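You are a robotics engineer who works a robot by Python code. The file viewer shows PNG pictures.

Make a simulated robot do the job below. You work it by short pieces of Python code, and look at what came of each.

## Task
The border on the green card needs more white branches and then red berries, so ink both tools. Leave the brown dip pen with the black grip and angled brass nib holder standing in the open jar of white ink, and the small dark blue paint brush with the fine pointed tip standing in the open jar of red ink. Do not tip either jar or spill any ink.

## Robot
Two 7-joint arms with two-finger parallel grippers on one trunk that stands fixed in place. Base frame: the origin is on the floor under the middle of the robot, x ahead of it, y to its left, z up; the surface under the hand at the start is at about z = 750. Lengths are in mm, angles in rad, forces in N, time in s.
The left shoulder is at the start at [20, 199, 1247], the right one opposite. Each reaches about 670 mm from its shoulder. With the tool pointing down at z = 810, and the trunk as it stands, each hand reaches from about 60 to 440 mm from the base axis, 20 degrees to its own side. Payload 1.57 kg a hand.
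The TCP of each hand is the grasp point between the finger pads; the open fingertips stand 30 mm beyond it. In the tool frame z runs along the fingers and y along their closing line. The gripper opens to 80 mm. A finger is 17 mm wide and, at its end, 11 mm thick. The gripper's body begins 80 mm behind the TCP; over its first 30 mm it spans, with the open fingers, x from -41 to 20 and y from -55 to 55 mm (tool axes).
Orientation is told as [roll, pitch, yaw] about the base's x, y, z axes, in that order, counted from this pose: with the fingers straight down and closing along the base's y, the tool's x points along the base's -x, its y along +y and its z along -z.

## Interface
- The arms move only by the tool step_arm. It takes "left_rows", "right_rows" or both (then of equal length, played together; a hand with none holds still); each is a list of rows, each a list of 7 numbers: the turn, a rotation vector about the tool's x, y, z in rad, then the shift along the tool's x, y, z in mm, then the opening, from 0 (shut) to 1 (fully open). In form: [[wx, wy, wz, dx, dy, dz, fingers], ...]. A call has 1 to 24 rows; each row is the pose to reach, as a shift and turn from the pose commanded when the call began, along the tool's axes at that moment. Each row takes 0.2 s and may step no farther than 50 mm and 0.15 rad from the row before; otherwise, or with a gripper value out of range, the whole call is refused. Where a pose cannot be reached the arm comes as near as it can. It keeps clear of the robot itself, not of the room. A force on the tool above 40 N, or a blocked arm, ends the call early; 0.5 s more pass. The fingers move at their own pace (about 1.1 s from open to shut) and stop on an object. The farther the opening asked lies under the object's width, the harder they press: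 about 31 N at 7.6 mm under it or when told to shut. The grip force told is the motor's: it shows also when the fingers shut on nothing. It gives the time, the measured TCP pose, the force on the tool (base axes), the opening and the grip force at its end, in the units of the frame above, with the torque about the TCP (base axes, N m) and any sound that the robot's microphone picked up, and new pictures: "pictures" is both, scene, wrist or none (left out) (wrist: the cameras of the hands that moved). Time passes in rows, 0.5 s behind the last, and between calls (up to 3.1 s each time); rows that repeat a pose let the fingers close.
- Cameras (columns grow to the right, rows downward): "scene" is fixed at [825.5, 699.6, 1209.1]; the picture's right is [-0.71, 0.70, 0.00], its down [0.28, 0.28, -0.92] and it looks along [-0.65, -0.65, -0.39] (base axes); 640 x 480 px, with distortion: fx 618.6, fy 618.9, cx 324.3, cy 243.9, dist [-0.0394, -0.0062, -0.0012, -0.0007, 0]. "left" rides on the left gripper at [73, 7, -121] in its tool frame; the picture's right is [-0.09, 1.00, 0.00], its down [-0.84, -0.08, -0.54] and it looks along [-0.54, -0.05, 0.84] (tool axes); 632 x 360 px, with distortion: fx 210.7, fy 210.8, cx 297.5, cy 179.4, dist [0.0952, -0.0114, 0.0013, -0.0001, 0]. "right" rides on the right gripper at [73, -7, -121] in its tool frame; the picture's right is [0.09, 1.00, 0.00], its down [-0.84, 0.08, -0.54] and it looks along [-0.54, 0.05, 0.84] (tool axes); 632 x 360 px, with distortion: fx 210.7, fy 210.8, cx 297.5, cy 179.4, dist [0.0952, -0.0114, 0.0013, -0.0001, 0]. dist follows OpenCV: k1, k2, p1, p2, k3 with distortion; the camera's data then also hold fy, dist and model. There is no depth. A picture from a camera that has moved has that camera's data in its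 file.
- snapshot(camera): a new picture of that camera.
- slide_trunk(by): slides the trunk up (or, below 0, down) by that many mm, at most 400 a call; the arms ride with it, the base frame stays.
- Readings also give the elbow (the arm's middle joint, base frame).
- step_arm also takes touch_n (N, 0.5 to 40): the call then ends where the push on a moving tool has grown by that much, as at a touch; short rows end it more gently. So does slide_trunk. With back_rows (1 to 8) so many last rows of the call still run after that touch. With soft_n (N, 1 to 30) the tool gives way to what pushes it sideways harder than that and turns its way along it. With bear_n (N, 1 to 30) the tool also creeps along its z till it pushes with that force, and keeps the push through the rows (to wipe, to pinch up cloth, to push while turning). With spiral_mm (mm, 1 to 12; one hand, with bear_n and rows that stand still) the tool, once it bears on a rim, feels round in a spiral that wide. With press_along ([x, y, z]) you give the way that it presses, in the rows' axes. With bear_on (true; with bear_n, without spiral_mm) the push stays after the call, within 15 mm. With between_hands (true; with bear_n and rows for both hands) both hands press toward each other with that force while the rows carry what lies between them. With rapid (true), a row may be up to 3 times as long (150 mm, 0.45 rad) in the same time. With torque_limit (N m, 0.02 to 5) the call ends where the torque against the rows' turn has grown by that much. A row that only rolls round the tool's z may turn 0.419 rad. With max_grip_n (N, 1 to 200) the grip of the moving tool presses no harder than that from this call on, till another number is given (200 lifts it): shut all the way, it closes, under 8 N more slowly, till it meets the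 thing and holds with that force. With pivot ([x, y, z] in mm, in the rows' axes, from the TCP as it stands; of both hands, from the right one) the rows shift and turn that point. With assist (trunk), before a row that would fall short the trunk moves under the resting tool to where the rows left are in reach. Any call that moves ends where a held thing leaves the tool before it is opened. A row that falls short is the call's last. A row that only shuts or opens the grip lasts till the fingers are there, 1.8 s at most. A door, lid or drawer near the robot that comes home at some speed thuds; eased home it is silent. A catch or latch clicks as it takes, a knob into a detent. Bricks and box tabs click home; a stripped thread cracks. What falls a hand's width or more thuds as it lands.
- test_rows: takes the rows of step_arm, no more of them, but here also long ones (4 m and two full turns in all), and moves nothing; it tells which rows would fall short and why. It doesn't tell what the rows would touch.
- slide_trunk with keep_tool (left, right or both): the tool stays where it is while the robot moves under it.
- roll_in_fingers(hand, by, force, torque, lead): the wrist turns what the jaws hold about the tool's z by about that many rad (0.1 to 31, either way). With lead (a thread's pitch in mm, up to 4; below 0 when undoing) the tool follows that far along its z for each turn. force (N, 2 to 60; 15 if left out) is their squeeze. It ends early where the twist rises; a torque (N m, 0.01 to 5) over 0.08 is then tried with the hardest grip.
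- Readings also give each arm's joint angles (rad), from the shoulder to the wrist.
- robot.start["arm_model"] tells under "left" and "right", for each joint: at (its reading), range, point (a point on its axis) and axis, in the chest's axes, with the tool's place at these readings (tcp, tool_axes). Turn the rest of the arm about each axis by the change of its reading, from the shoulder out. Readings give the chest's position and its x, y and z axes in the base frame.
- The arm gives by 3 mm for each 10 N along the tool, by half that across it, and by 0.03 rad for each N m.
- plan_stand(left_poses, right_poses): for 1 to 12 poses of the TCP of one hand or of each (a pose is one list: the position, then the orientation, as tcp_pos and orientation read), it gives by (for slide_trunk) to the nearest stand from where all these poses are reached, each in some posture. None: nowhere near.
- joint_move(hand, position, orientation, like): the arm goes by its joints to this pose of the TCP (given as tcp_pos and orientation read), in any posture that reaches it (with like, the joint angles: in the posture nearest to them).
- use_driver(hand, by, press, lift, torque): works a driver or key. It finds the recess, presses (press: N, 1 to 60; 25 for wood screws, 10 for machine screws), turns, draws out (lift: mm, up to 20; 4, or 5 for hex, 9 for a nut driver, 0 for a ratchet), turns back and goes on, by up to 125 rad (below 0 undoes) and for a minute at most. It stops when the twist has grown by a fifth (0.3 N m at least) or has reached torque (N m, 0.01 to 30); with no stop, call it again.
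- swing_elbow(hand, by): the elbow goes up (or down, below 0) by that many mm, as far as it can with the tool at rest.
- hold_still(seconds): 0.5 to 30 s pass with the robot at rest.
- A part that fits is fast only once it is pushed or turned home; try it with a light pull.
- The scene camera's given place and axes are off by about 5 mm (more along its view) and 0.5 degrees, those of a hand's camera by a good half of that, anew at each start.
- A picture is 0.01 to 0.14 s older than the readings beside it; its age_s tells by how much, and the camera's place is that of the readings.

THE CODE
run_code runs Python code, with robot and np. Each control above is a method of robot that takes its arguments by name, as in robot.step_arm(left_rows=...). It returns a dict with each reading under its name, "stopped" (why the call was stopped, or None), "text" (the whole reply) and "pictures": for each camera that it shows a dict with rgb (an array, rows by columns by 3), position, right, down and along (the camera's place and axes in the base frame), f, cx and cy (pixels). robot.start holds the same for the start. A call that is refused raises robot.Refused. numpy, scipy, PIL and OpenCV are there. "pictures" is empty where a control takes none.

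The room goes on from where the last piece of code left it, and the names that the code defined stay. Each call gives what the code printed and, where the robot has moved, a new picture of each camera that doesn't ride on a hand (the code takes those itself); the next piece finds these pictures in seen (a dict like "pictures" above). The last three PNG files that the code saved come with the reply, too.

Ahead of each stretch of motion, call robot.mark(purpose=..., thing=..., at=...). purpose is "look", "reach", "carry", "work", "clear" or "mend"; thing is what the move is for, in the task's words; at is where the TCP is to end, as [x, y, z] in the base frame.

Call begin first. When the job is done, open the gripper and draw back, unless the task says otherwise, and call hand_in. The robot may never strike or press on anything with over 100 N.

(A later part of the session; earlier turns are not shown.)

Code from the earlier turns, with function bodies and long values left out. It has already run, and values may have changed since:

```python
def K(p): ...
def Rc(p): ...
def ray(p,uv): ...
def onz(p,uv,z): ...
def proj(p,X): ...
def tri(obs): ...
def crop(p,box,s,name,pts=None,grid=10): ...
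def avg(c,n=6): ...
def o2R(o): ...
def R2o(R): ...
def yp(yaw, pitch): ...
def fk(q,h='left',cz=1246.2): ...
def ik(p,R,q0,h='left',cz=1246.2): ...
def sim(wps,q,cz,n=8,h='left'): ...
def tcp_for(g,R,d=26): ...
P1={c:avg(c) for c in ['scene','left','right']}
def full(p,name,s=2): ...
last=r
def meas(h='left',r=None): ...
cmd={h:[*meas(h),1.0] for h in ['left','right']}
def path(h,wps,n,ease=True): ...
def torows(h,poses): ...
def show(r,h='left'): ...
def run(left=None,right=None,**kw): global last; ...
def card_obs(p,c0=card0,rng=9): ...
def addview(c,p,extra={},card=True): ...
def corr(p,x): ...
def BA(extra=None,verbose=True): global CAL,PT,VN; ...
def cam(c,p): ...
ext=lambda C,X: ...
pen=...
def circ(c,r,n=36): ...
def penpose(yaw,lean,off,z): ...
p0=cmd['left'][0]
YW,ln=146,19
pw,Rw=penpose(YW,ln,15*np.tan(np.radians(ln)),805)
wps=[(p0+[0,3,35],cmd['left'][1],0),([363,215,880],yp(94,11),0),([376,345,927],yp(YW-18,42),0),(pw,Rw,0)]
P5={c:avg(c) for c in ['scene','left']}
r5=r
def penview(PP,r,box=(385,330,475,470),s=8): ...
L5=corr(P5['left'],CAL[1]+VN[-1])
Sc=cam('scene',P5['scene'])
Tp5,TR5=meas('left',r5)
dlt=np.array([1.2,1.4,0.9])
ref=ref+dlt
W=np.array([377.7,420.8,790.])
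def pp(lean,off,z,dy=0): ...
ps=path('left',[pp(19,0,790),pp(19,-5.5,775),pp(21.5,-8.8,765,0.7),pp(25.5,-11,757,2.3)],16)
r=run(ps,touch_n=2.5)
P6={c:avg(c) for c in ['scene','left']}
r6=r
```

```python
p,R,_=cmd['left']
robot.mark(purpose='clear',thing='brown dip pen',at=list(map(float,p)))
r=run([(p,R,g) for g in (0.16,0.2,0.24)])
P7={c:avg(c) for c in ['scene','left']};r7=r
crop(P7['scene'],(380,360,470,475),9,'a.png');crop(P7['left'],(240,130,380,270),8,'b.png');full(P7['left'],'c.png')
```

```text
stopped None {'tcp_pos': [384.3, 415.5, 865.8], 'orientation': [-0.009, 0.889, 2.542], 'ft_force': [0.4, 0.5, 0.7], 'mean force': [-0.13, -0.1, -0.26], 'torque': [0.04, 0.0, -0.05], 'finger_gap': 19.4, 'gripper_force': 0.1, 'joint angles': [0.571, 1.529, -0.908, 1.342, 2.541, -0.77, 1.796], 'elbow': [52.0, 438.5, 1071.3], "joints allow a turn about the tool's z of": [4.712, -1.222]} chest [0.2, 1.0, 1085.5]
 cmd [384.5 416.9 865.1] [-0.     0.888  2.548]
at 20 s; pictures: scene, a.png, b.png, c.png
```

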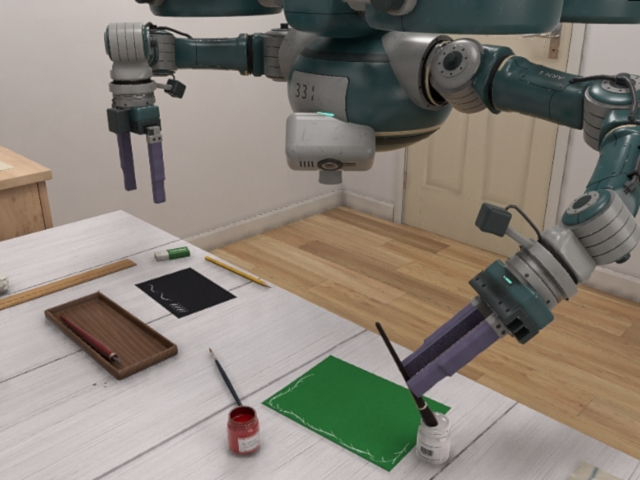

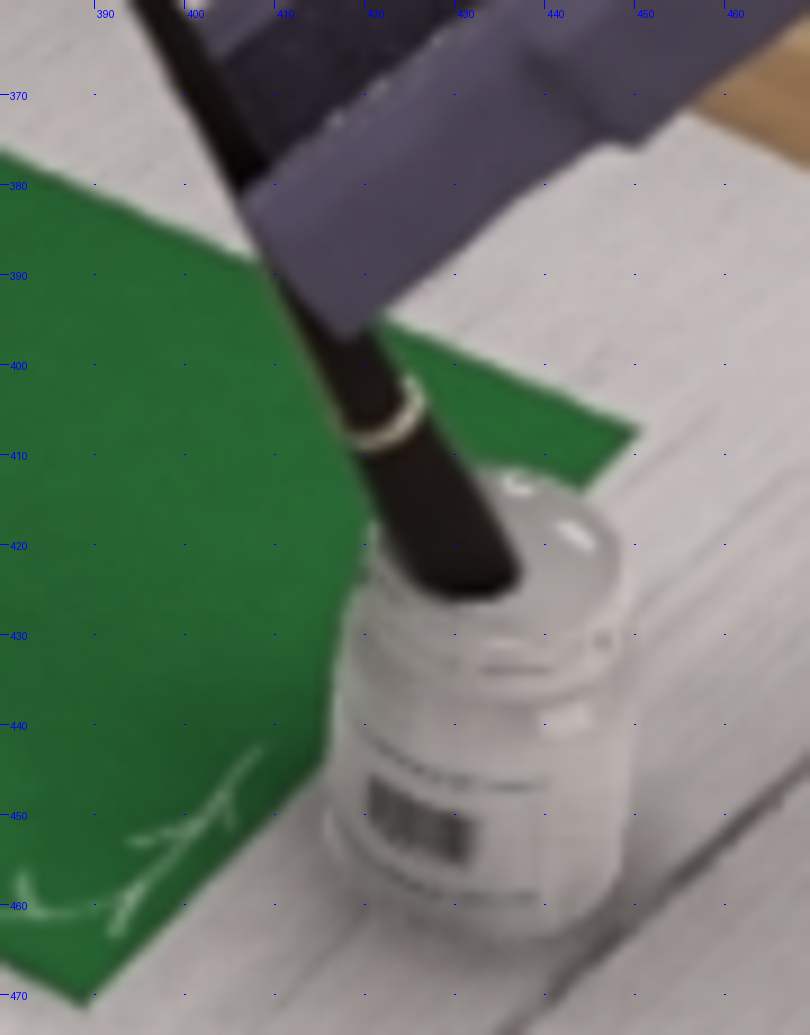

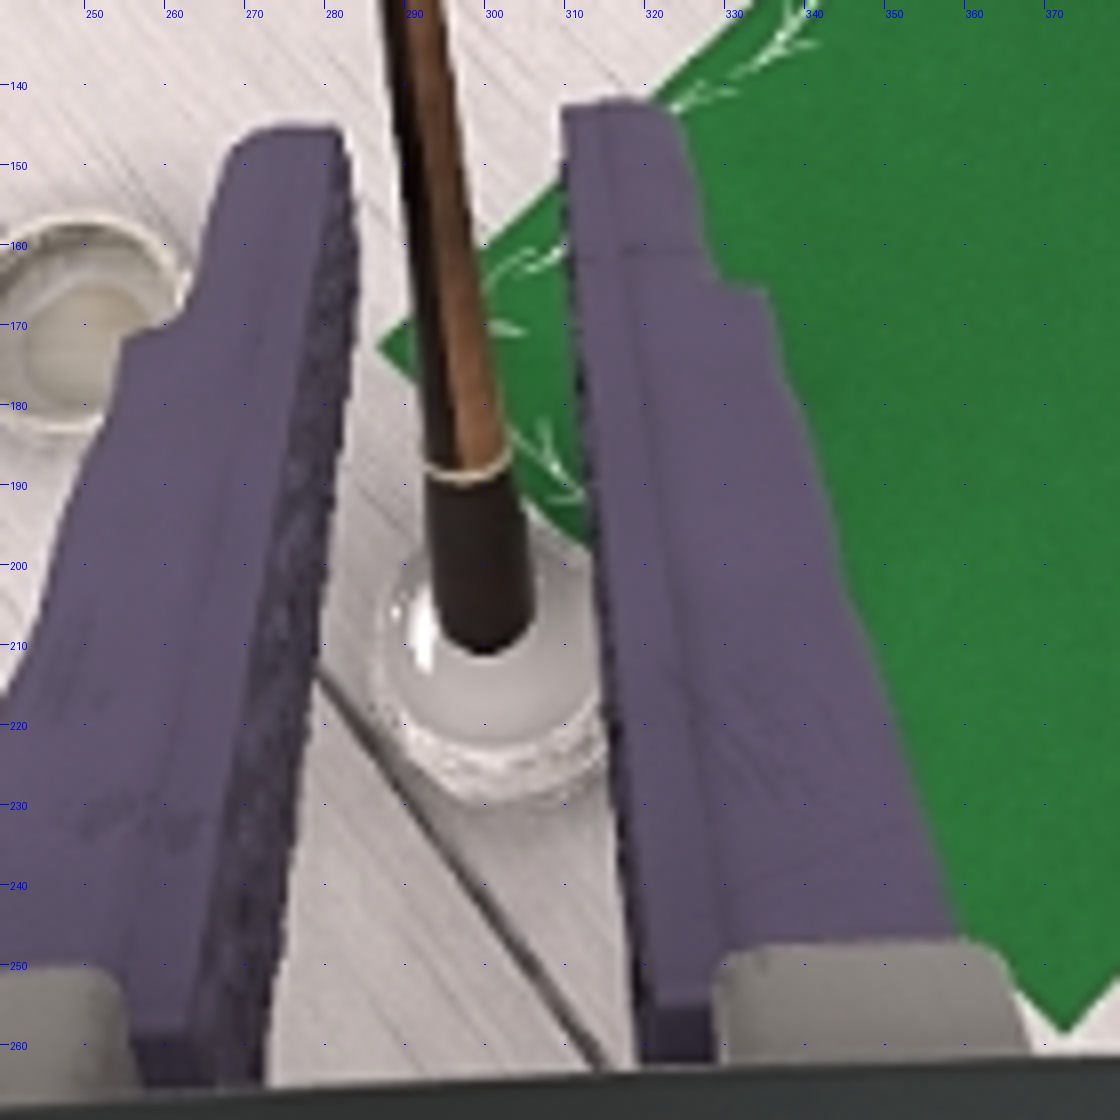

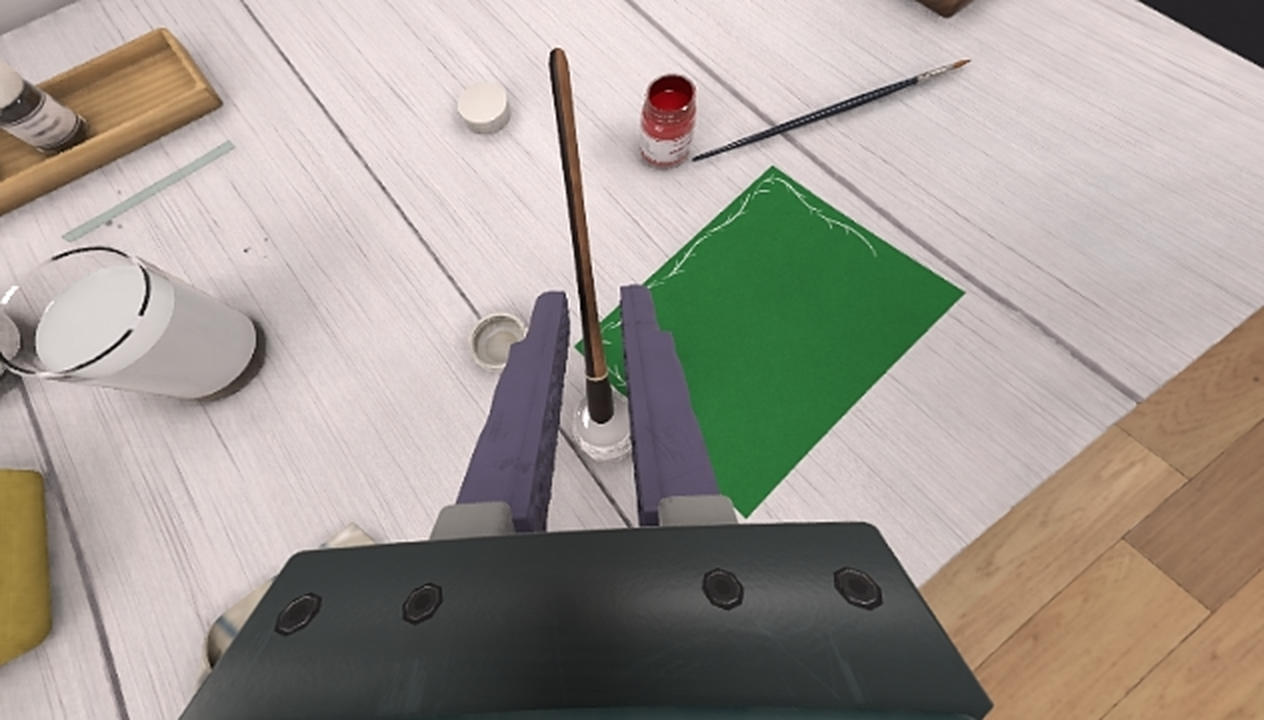

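```python
L7=cam('left',P7['left']);Sc=cam('scene',P7['scene'])
ptail,e=tri([(Sc,(377.5,322.5)),(L7,(278.5,25))]);print(ptail,e)
bt,bf,be=PT['brush_tip'].copy(),PT['brush_fer'].copy(),PT['brush_tail'].copy()
bd=be-bt;bd[2]=0;bd/=np.linalg.norm(bd);byaw=np.degrees(np.arctan2(bd[1],bd[0]));gb=bt+bd*86;print(byaw,gb)
Rb=yp(byaw,0)
p,R,_=cmd['left']
ps1=path('left',[(p-R[:,2]*38,R,0.36)],5)
sv=cmd['left'];cmd['left']=list(ps1[-1])
ps2=path('left',[([338,375,900],yp(125,35),0.36),([368,280,882],yp(97,17),0.34),([gb[0],gb[1],815],Rb,0.3)],15)
cmd['left']=sv
hp=np.array([[x,y,z] for x in(-9,9) for y in(-32,32) for z in range(-80,31,10)]+[[x,y,z] for x in(-41,20) for y in(-55,0,55) for z in(-80,-110)]+[[95,7,-115]])
pl_=W+np.linspace(0,1,30)[:,None]*(ptail-W)
print('clearance to pen',[int(np.linalg.norm((p+hp@R.T)[:,None]-pl_,axis=2).min()) for p,R,g in ps1+ps2])
t=robot.test_rows(left_rows=torows('left',ps1+ps2))['text'];print(t)
if t.startswith('every') and min(np.linalg.norm((p+hp@R.T)[:,None]-pl_,axis=2).min() for p,R,g in ps2)>30:
    robot.mark(purpose='clear',thing='brown dip pen',at=list(map(float,ps1[-1][0])));r=run(ps1)
    if not r['stopped']:
        robot.mark(purpose='reach',thing='small dark blue paint brush',at=list(map(float,ps2[-1][0])));r=run(ps2)
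    P8={c:avg(c) for c in ['scene','left']};r8=r;full(P8['left'],'a.png');crop(P8['left'],(250,0,350,250),5,'b.png')
```

```text
[432.94713248 383.08731404 917.58962793] [array([-0.5, -0.7]), array([-0.7,  1.9])]
69.94676729282254 [455.88123413 169.76313395 753.44748791]
clearance to pen [31, 32, 37, 43, 46, 42, 35, 31, 39, 48, 59, 57, 45, 58, 83, 107, 127, 142, 151, 156]
every row is in reach
stopped None {'tcp_pos': [360.1, 432.3, 890.0], 'orientation': [-0.004, 0.888, 2.545], 'ft_force': [0.0, -0.6, 0.1], 'torque': [-0.02, -0.02, -0.01], 'finger_gap': 29.3, 'gripper_force': 0.0, 'joint angles': [0.55, 1.667, -0.937, 1.381, 2.695, -0.815, 1.71], 'elbow': [29.9, 435.7, 1095.5], "joints allow a turn about the tool's z of": [4.712, -1.222]} chest [0.2, 1.0, 1085.5]
 cmd [360.  433.4 889. ] [-0.     0.888  2.548]
stopped None {'tcp_pos': [454.8, 167.7, 815.5], 'orientation': [0.002, -0.005, 1.225], 'ft_force': [0.4, -0.4, -0.7], 'torque': [0.0, 0.0, 0.0], 'finger_gap': 23.4, 'gripper_force': 0.0, 'joint angles': [1.267, 0.298, -1.143, 0.845, 1.129, -1.62, 1.698], 'elbow': [246.6, 245.7, 1023.6], "joints allow a turn about the tool's z of": [4.712, -1.396]} chest [-0.2, -0.1, 1085.0]
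 cmd [455.9 169.8 815. ] [0.    0.    1.221]
at 25 s; pictures: scene, a.png, b.png
```

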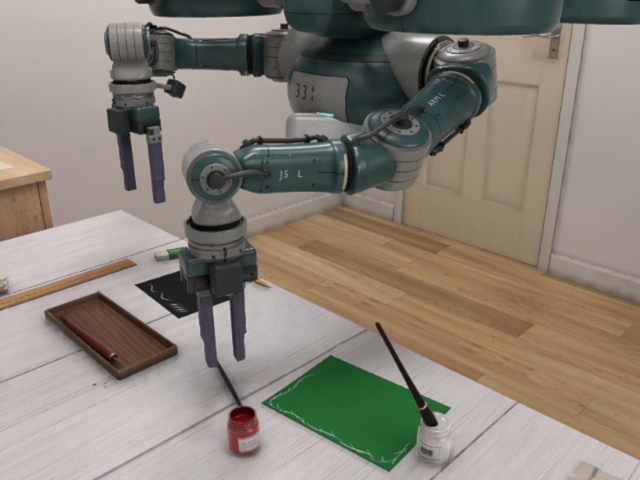

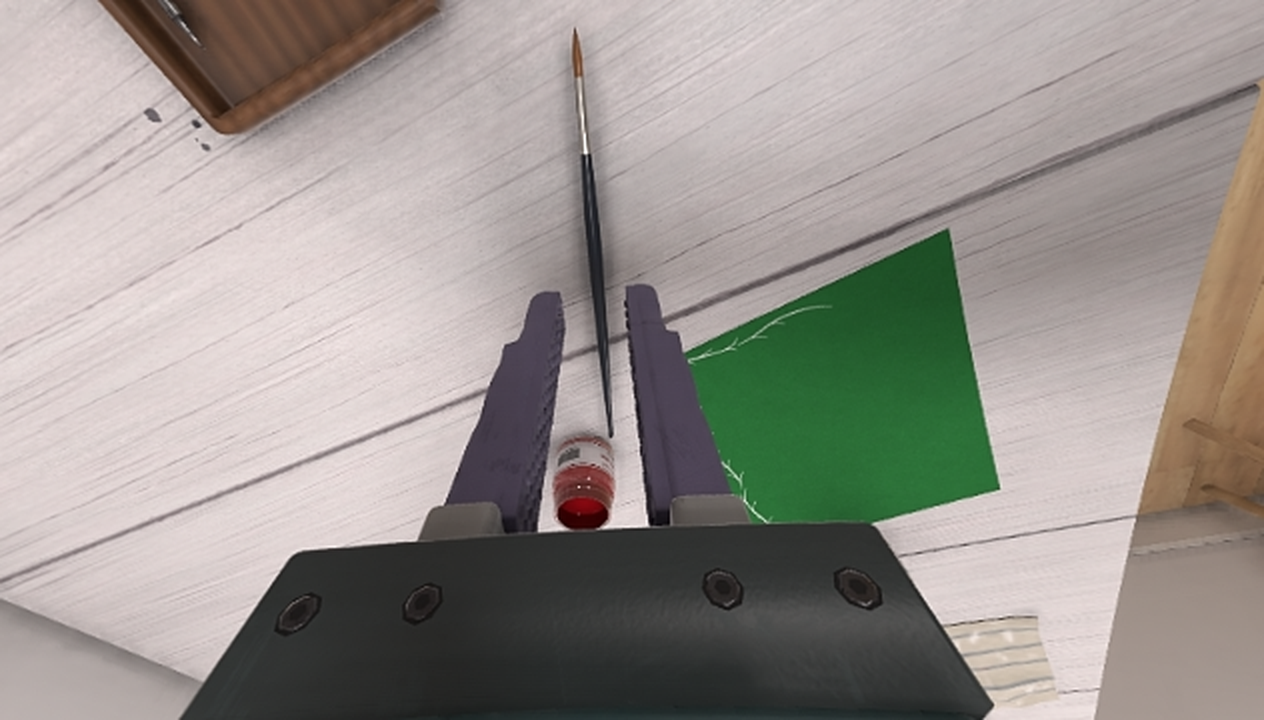

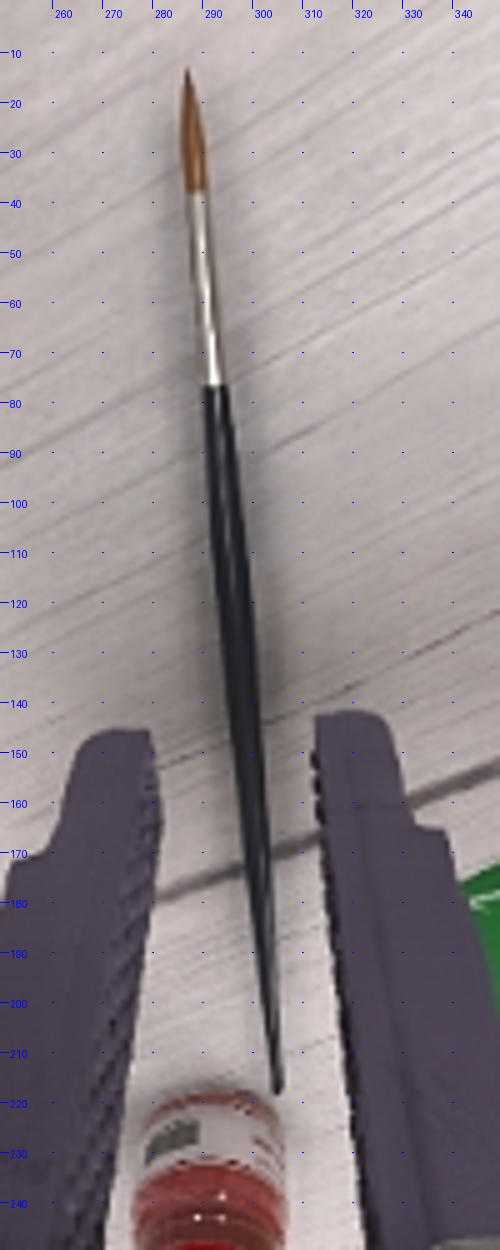

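```python
L8=cam('left',P8['left']);Tp8,TR8=meas('left',r8)
B=[onz(L8,uv,z) for uv,z in [((287,13),754),((292.6,77),754.3),((297,130),753.7),((305,218.5),751.5)]]
for X in B:print(X.round(1),(TR8.T@(X-Tp8)).round(1))
print('jar',onz(L8,(290.8,256),790.9).round(1))
cmd['left']=[Tp8+[0.5,1.0,-0.3],cmd['left'][1],0.3]
d=B[3]-B[0];d[2]=0;d/=np.linalg.norm(d);g=B[0]+d*86;byaw=np.degrees(np.arctan2(d[1],d[0]));print(g,byaw);Rb=yp(byaw,0)
zs=[812,807,802,797,792,788,785,783,781.7,780.7,780.0]
ps=[(np.array([g[0],g[1],z]),Rb,max(0.24,0.3-0.02*(i+1))) for i,z in enumerate(zs)]
robot.mark(purpose='reach',thing='small dark blue paint brush',at=[float(g[0]),float(g[1]),780.5])
r=run(ps,touch_n=3)
P9={c:avg(c,4) for c in ['scene','left']};r9=r
full(P9['left'],'a.png');crop(P9['scene'],(185,330,280,425),10,'b.png')
```

```text
[427.2  88.4 754. ] [84.2 -1.1 61.1]
[439.5 122.2 754.3] [48.3 -1.2 61. ]
[453.8 160.6 753.7] [ 7.3 -1.6 61.8]
[490.5 261.4 751.5] [-99.9  -2.   64.5]
jar [510.6 267.7 790.9]
[456.79887703 169.19485633 754.        ] 69.89241700418405
stopped None {'tcp_pos': [457.6, 168.4, 780.0], 'orientation': [0.002, -0.003, 1.218], 'ft_force': [-0.4, 0.0, 1.8], 'torque': [0.0, 0.06, 0.03], 'finger_gap': 19.0, 'gripper_force': 0.0, 'joint angles': [1.215, 0.253, -1.152, 0.73, 1.1, -1.522, 1.634], 'elbow': [245.5, 236.8, 1010.3], "joints allow a turn about the tool's z of": [4.538, -1.396]} chest [-0.2, -0.0, 1085.0]
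 cmd [456.8 169.2 780. ] [0.   0.   1.22]
at 28 s; pictures: scene, a.png, b.png
```

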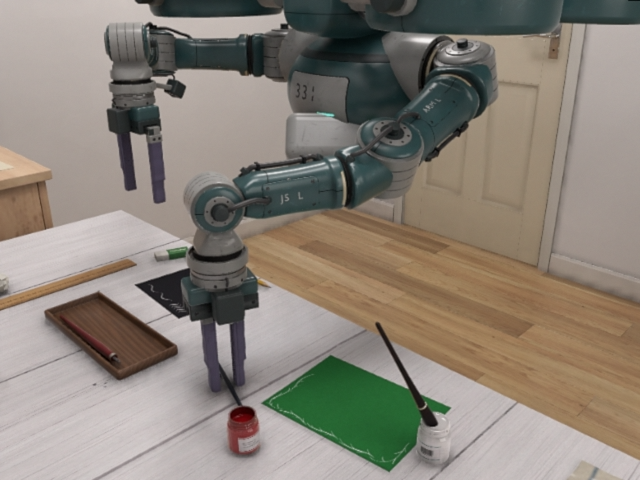

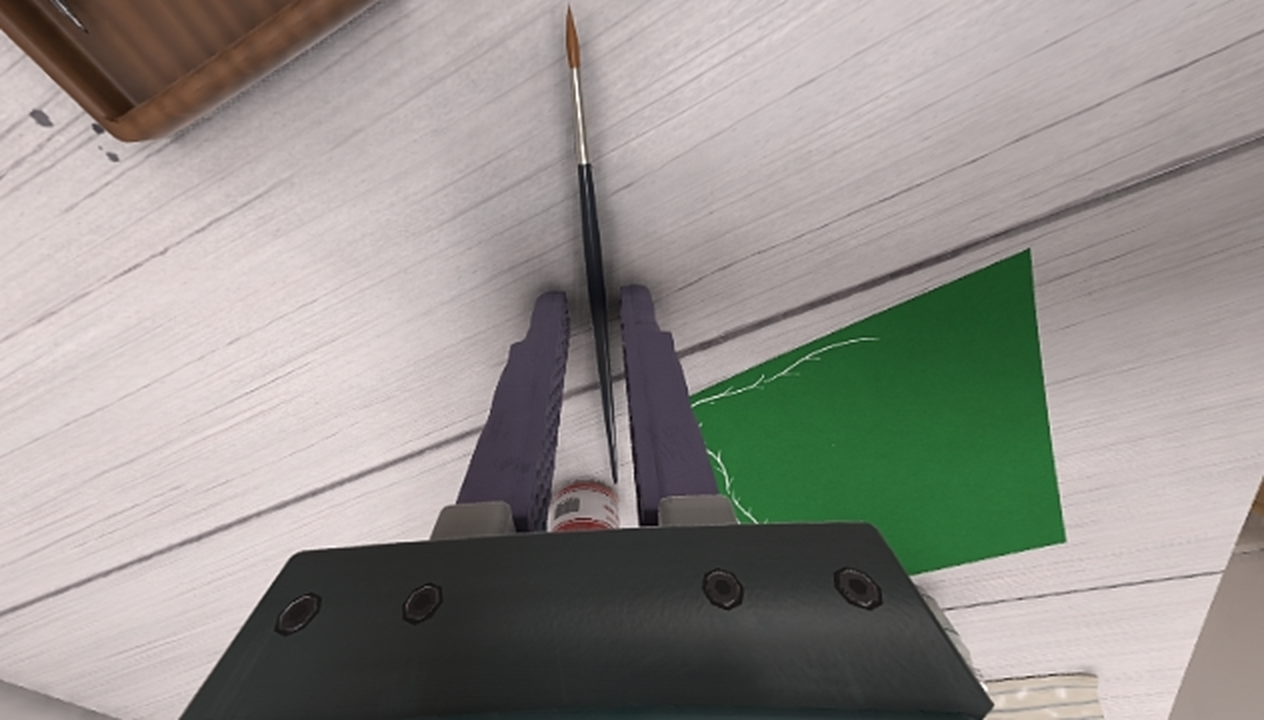

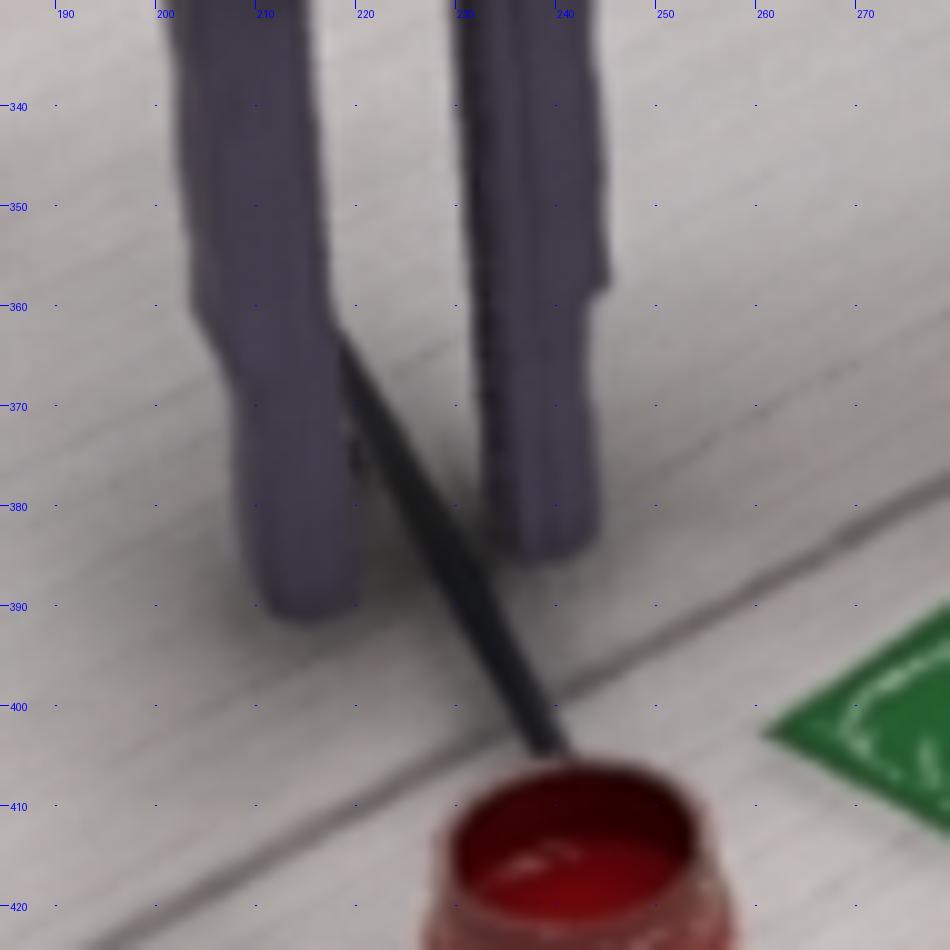

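```python
p=cmd['left'][0]+[0,0,0.7]+Rb[:,1]*1.2
robot.mark(purpose='reach',thing='small dark blue paint brush',at=list(map(float,p)))
r=run([(p,Rb,0.0)]*3,max_grip_n=20)
P10={c:avg(c,4) for c in ['scene','left']};r10=r
full(P10['left'],'a.png');crop(P10['left'],(250,0,350,260),5,'b.png')
RJ=np.array([510.4,268.8,790.9])
Tp10,TR10=meas('left',r10)
br={'tip':TR10.T@(np.array([426.8,88.6,754.])-Tp10),'fer':TR10.T@(np.array([439.0,122.3,753.8])-Tp10),'tail':TR10.T@(np.array([490,261.5,752.])-Tp10)};print(br)
def brpose(yaw,lean,off,z):
    R=yp(yaw,-(90-lean));u=np.array([np.cos(np.radians(yaw)),np.sin(np.radians(yaw)),0])
    return (np.array([RJ[0],RJ[1],z])+u*off-R@br['tip'],R,0.0)
p0=cmd['left'][0]
for BY in [50,42]:
    wps=[(p0+[-5,-2,35],Rb,0),([462,190,868],yp(66,-17),0),([495,240,905],yp(BY+7,-48),0),brpose(BY,20,5.5,806)]
    ps=path('left',wps,16)
    f=brpose(BY,28,-11,756)
    print(robot.test_rows(left_rows=torows('left',ps+[f,(f[0]-f[1][:,2]*70+[0,0,20],f[1],0)]))['text'])
    _=sim([(str(i),w[0],w[1]) for i,w in enumerate(wps+[f])],np.array(last['left_joint angles']),1085.5)
for p,R,g in ps:print(p.round(),(p+R@br['tip']).round(),(p+R@br['tail']).round(),(p+R@[100,7,-115]).round())
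print('camera low point',f[0]+f[1]@[100,7,-110])
```

```text
stopped None {'tcp_pos': [455.2, 169.8, 780.6], 'orientation': [0.0, -0.003, 1.218], 'ft_force': [0.5, -0.9, 0.6], 'mean force': [-0.12, 0.02, 0.32], 'torque': [0.0, -0.03, 0.0], 'finger_gap': 5.1, 'gripper_force': 24.8, 'joint angles': [1.211, 0.262, -1.15, 0.744, 1.1, -1.524, 1.639], 'elbow': [246.2, 241.1, 1008.9], "joints allow a turn about the tool's z of": [4.712, -1.396]} chest [-0.2, -0.0, 1085.0]
 cmd [455.7 169.6 780.7] [0.   0.   1.22]
{'tip': array([86.0911805 , -1.40563911, 26.34184538]), 'fer': array([50.25213475, -1.21010965, 26.64936374]), 'tail': array([-97.99018227,  -0.97219189,  28.89410013])}
every row is in reach
0 [ 1.24  0.32 -1.09  0.91  1.1  -1.65  1.72] err 0.0 min|q6| 1.54 el [ 245.  252. 1020.] wr [ 451.  168. 1026.]
1 [ 1.34  0.32 -1.18  1.07  0.93 -1.8   1.77] err 0.0 min|q6| 1.67 el [ 251.  252. 1042.] wr [ 437.  134. 1069.]
2 [ 1.37  0.37 -1.41  1.26  0.55 -1.81  1.75] err 0.0 min|q6| 1.81 el [ 248.  262. 1044.] wr [ 410.  109. 1046.]
3 [ 1.26  0.45 -1.57  1.33  0.14 -1.69  1.83] err 0.0 min|q6| 1.69 el [ 236.  280. 1016.] wr [389. 126. 968.]
4 [ 1.14  0.42 -1.46  1.23  0.16 -1.59  1.8 ] err 0.0 min|q6| 1.59 el [230. 273. 993.] wr [394. 132. 943.]
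every row is in reach
0 [ 1.24  0.32 -1.09  0.91  1.1  -1.65  1.72] err 0.0 min|q6| 1.54 el [ 245.  252. 1020.] wr [ 451.  168. 1026.]
1 [ 1.34  0.32 -1.18  1.07  0.93 -1.8   1.77] err 0.0 min|q6| 1.67 el [ 251.  252. 1042.] wr [ 437.  134. 1069.]
2 [ 1.35  0.47 -1.4   1.43  0.54 -1.76  1.69] err 0.0 min|q6| 1.76 el [ 241.  284. 1042.] wr [ 393.  122. 1046.]
3 [ 1.23  0.57 -1.54  1.49  0.09 -1.61  1.77] err 0.0 min|q6| 1.61 el [ 224.  305. 1014.] wr [370. 145. 968.]
4 [ 1.11  0.53 -1.44  1.39  0.12 -1.51  1.74] err 0.0 min|q6| 1.51 el [218. 298. 991.] wr [376. 150. 943.]
[454. 169. 788.] [426.  87. 762.] [489. 260. 759.] [413.  77. 903.]
[452. 168. 802.] [423.  86. 776.] [486. 259. 773.] [411.  76. 917.]
[451. 168. 823.] [422.  88. 793.] [487. 261. 797.] [408.  73. 934.]
[454. 175. 844.] [425.  99. 806.] [493. 269. 829.] [405.  71. 944.]
[460. 185. 862.] [430. 114. 815.] [501. 279. 858.] [404.  74. 949.]
[464. 194. 873.] [435. 128. 819.] [509. 286. 879.] [401.  77. 948.]
[470. 203. 883.] [440. 143. 822.] [518. 291. 898.] [396.  84. 944.]
[475. 211. 891.] [446. 158. 825.] [527. 295. 916.] [393.  92. 939.]
[481. 220. 898.] [453. 173. 826.] [536. 299. 932.] [391. 102. 932.]
[488. 229. 903.] [461. 190. 826.] [544. 302. 946.] [390. 113. 923.]
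[494. 238. 905.] [469. 206. 824.] [551. 305. 956.] [390. 126. 911.]
[499. 247. 905.] [479. 223. 820.] [556. 308. 965.] [392. 139. 896.]
[505. 257. 903.] [491. 239. 816.] [559. 311. 972.] [395. 154. 879.]
[511. 267. 901.] [502. 256. 812.] [561. 314. 976.] [400. 170. 861.]
[515. 273. 898.] [510. 267. 808.] [562. 316. 978.] [404. 181. 848.]
[517. 277. 896.] [514. 272. 806.] [563. 317. 978.] [407. 187. 841.]
camera low point [402.2865693  182.76513285 807.72786053]
at 29 s; pictures: scene, a.png, b.png
```

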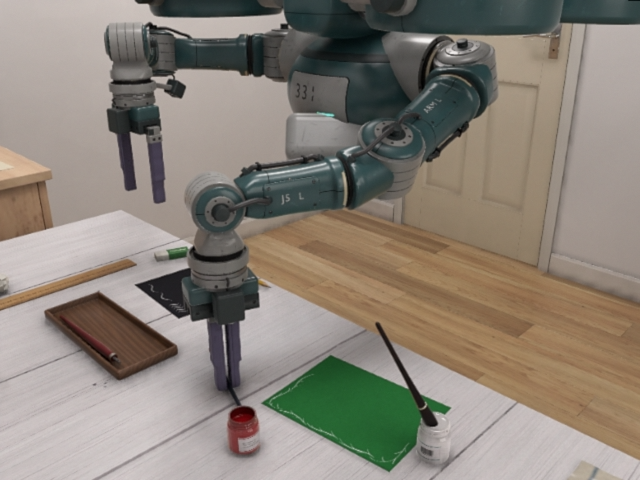

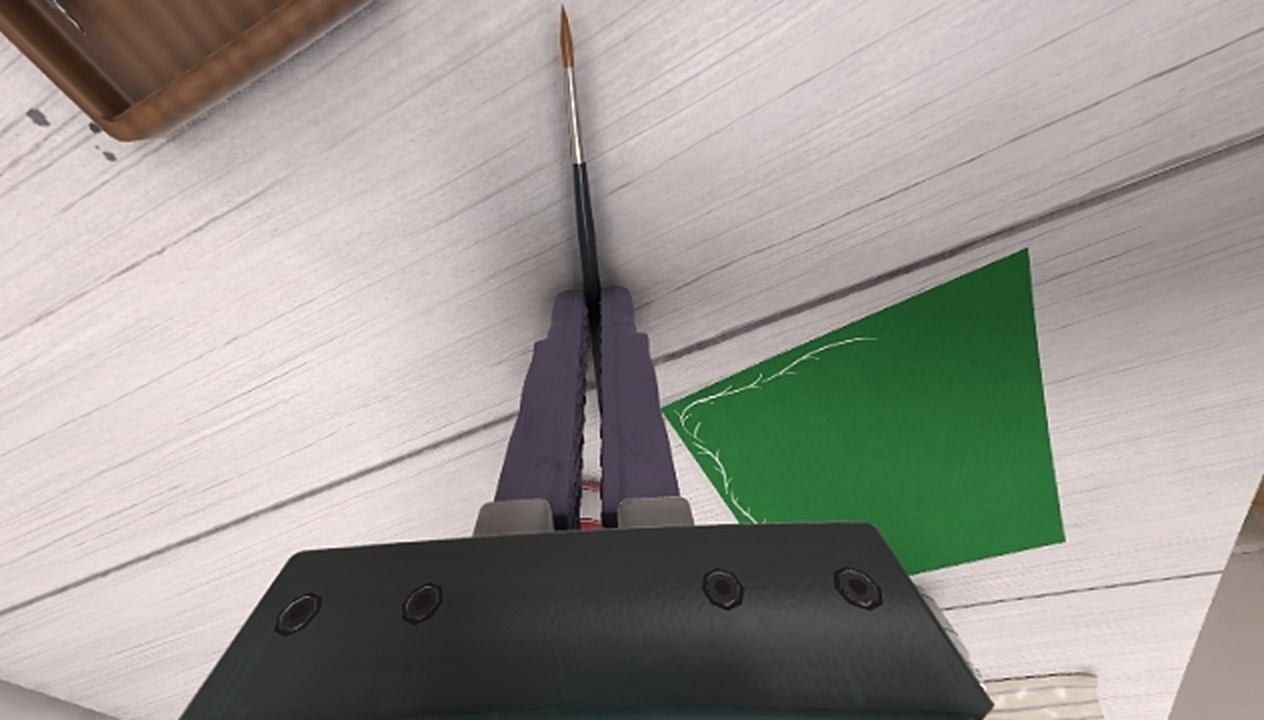

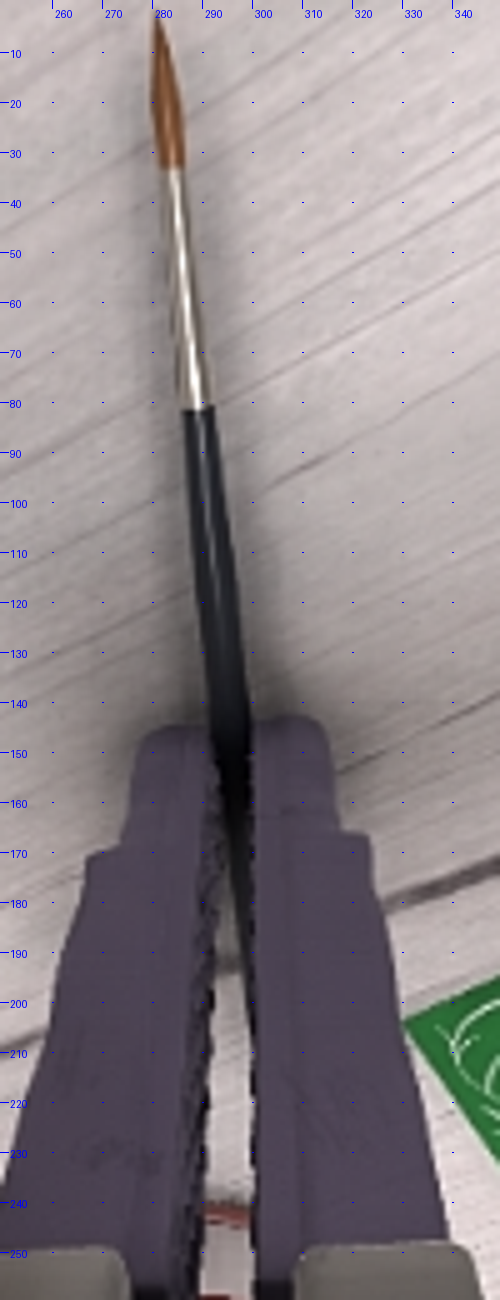

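```python
for k in br: br[k][1]=-0.4
BY=45
wps=[(p0+[-6,-3,42],Rb,0),([461,190,872],yp(66,-17),0),([495,240,905],yp(BY+7,-47),0),brpose(BY,21,5,804)]
ps=path('left',wps,16)
robot.mark(purpose='carry',thing='small dark blue paint brush',at=list(map(float,ps[-1][0])))
r=run(ps)
P11={c:avg(c) for c in ['scene','left','right']};r11=r
def brview(PP,r):
    Tp_,TR_=meas('left',r);X=[Tp_+TR_@v for v in br.values()];print(np.round(X,1))
    q=cam('scene',PP['scene']);crop(q,(200,340,290,465),8,'a.png',pts=proj(q,np.r_[X,circ(RJ,13)]))
    q=cam('left',PP['left']);full(q,'b.png');print(proj(q,X).round(1))
    q=cam('right',PP['right']);u=proj(q,RJ)[0].astype(int);crop(q,(u[0]-50,u[1]-50,u[0]+70,u[1]+50),9,'c.png',pts=proj(q,np.r_[X,circ(RJ,13,16)]))
brview(P11,r11)
```

```text
stopped stopped in row 8 (left hand): the held thing left the tool; the commanded pose is now the measured one {'tcp_pos': [471.7, 205.9, 887.7], 'orientation': [-0.017, -0.478, 1.076], 'ft_force': [-0.5, 0.4, 0.3], 'torque': [0.02, 0.05, -0.02], 'finger_gap': 0.3, 'gripper_force': 0.1, 'joint angles': [1.417, 0.368, -1.342, 1.189, 0.901, -1.785, 1.789], 'elbow': [251.9, 260.7, 1055.4], "joints allow a turn about the tool's z of": [4.712, -2.094]} chest [-0.2, -0.0, 1085.5]
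 cmd [471.7 205.9 887.7] [-0.017 -0.478  1.076]
[[441.9 148.9 824.7]
 [457.1 177.  840.9]
 [520.1 293.7 907.1]]
[[283.2   3. ]
 [290.9  82.1]
 [306.4 241.2]]
at 31 s; pictures: scene, a.png, b.png, c.png
```

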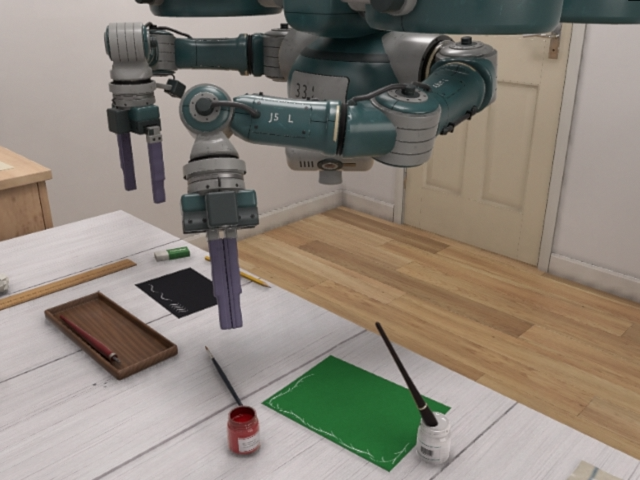

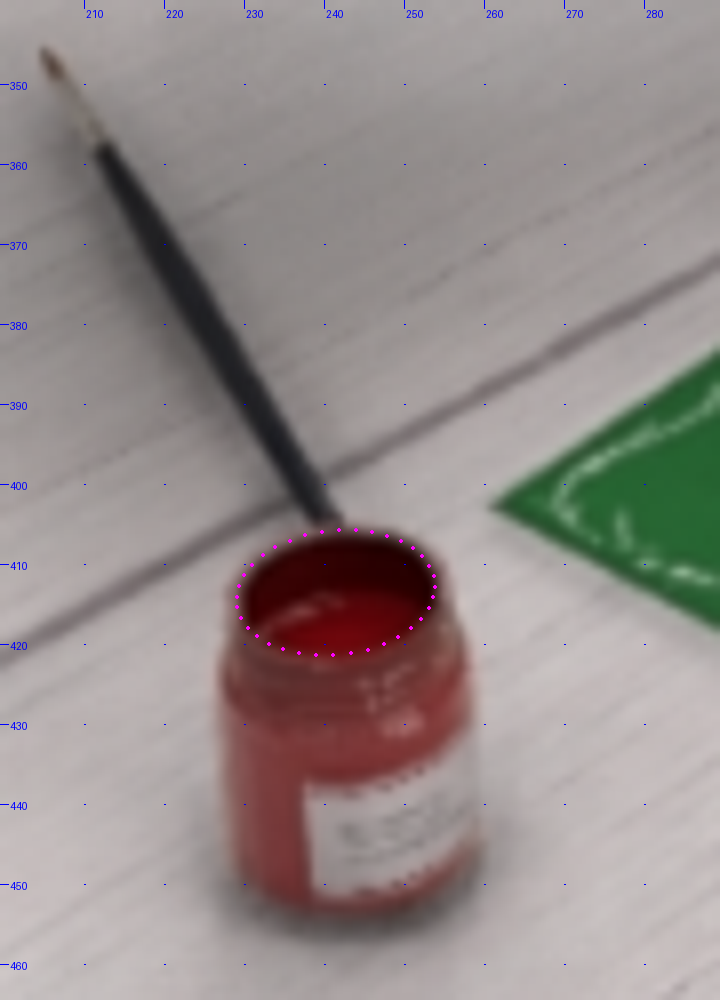

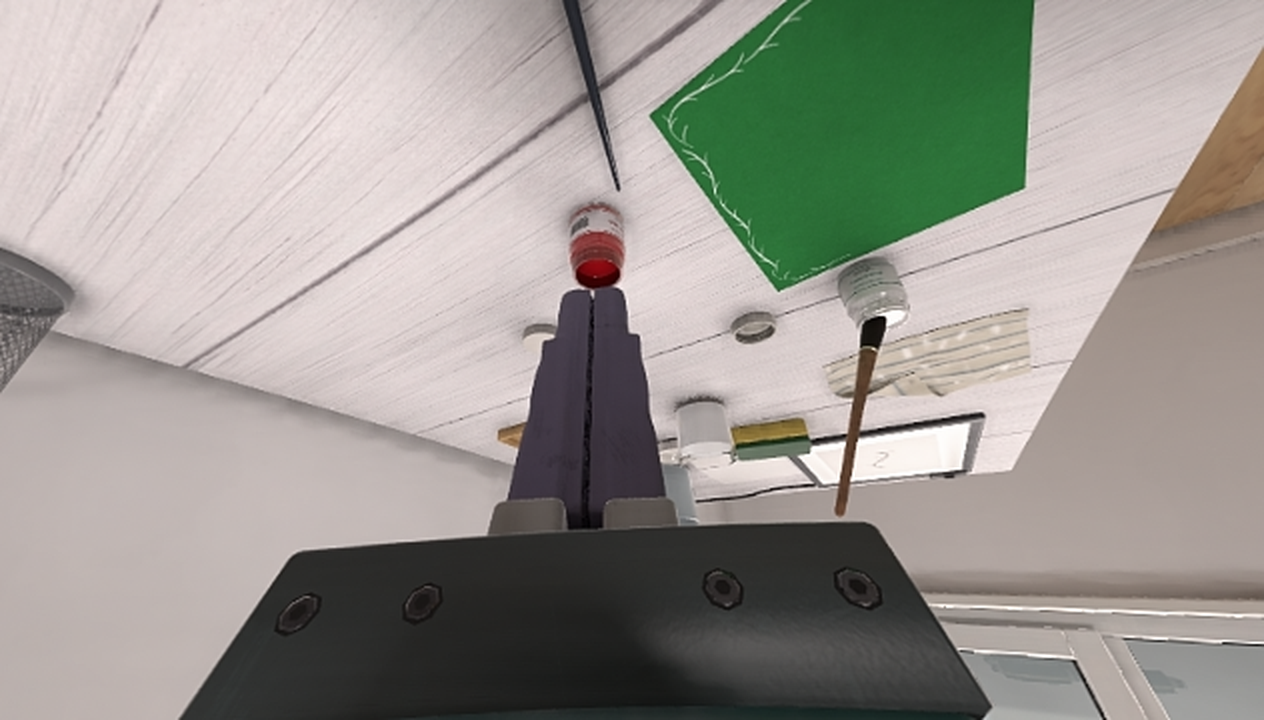

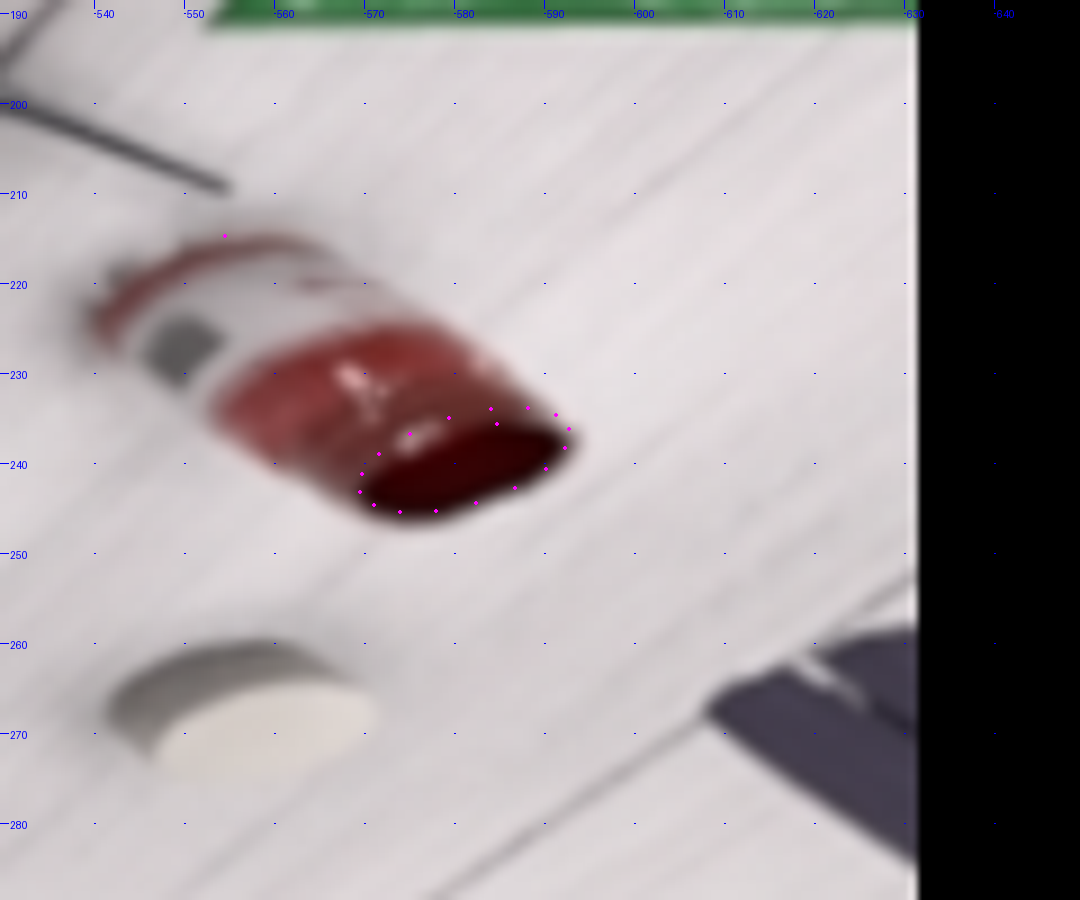

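```python
print(r11['text'])
q=cam('scene',P10['scene']);X=[Tp10+TR10@[x,y,30] for x in(-8.5,8.5) for y in(-2.55,2.55,-13.5,13.5)]
q=dict(q);q['rgb']=255*(q['rgb']/200)**0.6
crop(q,(205,360,250,405),20,'a.png',pts=proj(q,X),grid=5)
Tp11,TR11=meas('left',r11)
q=dict(cam('scene',P11['scene']));q['rgb']=255*(q['rgb']/200)**0.6;X=[Tp11+TR11@[x,y,30] for x in(-8.5,8.5) for y in(0,-11,11)]
crop(q,(205,285,255,335),18,'b.png',pts=proj(q,X),grid=5)
q=dict(P1['left']);q['rgb']=255*(q['rgb']/160)**0.7
crop(q,(185,135,265,225),11,'c.png')
```

```text
t: 30.5
left_tcp_pos: [471.7, 205.9, 887.7]
left_orientation: [-0.017, -0.478, 1.076]
left_ft_force: [-0.5, 0.4, 0.3]
left_torque: [0.02, 0.05, -0.02]
left_finger_gap: 0.3
left_gripper_force: 0.1
left_joint angles: [1.417, 0.368, -1.342, 1.189, 0.901, -1.785, 1.789]
left_elbow: [251.9, 260.7, 1055.4]
right_tcp_pos: [349.9, -181.1, 918.8]
right_orientation: [-0.001, -0.001, 0.0]
right_ft_force: [0.3, 0.1, -0.2]
right_torque: [0.0, 0.03, 0.0]
right_finger_gap: 79.9
right_gripper_force: 0.1
right_joint angles: [1.578, 0.777, -1.403, 1.765, -1.532, 1.738, -2.15]
right_elbow: [208.9, -344.4, 1092.4]
left joints allow a turn about the tool's z of: [4.712, -2.094]
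trunk travel left (down, up): [-461.0, 779.0]
chest position: [-0.2, -0.0, 1085.5]
chest axes: [[1.0, 0.0, 0.0], [0.0, 1.0, 0.0], [0.0, 0.0, 1.0]]
heard: thud
stopped in row 8 (left hand): the held thing left the tool; the commanded pose is now the measured one
at 31 s; pictures: a.png, b.png, c.png
```

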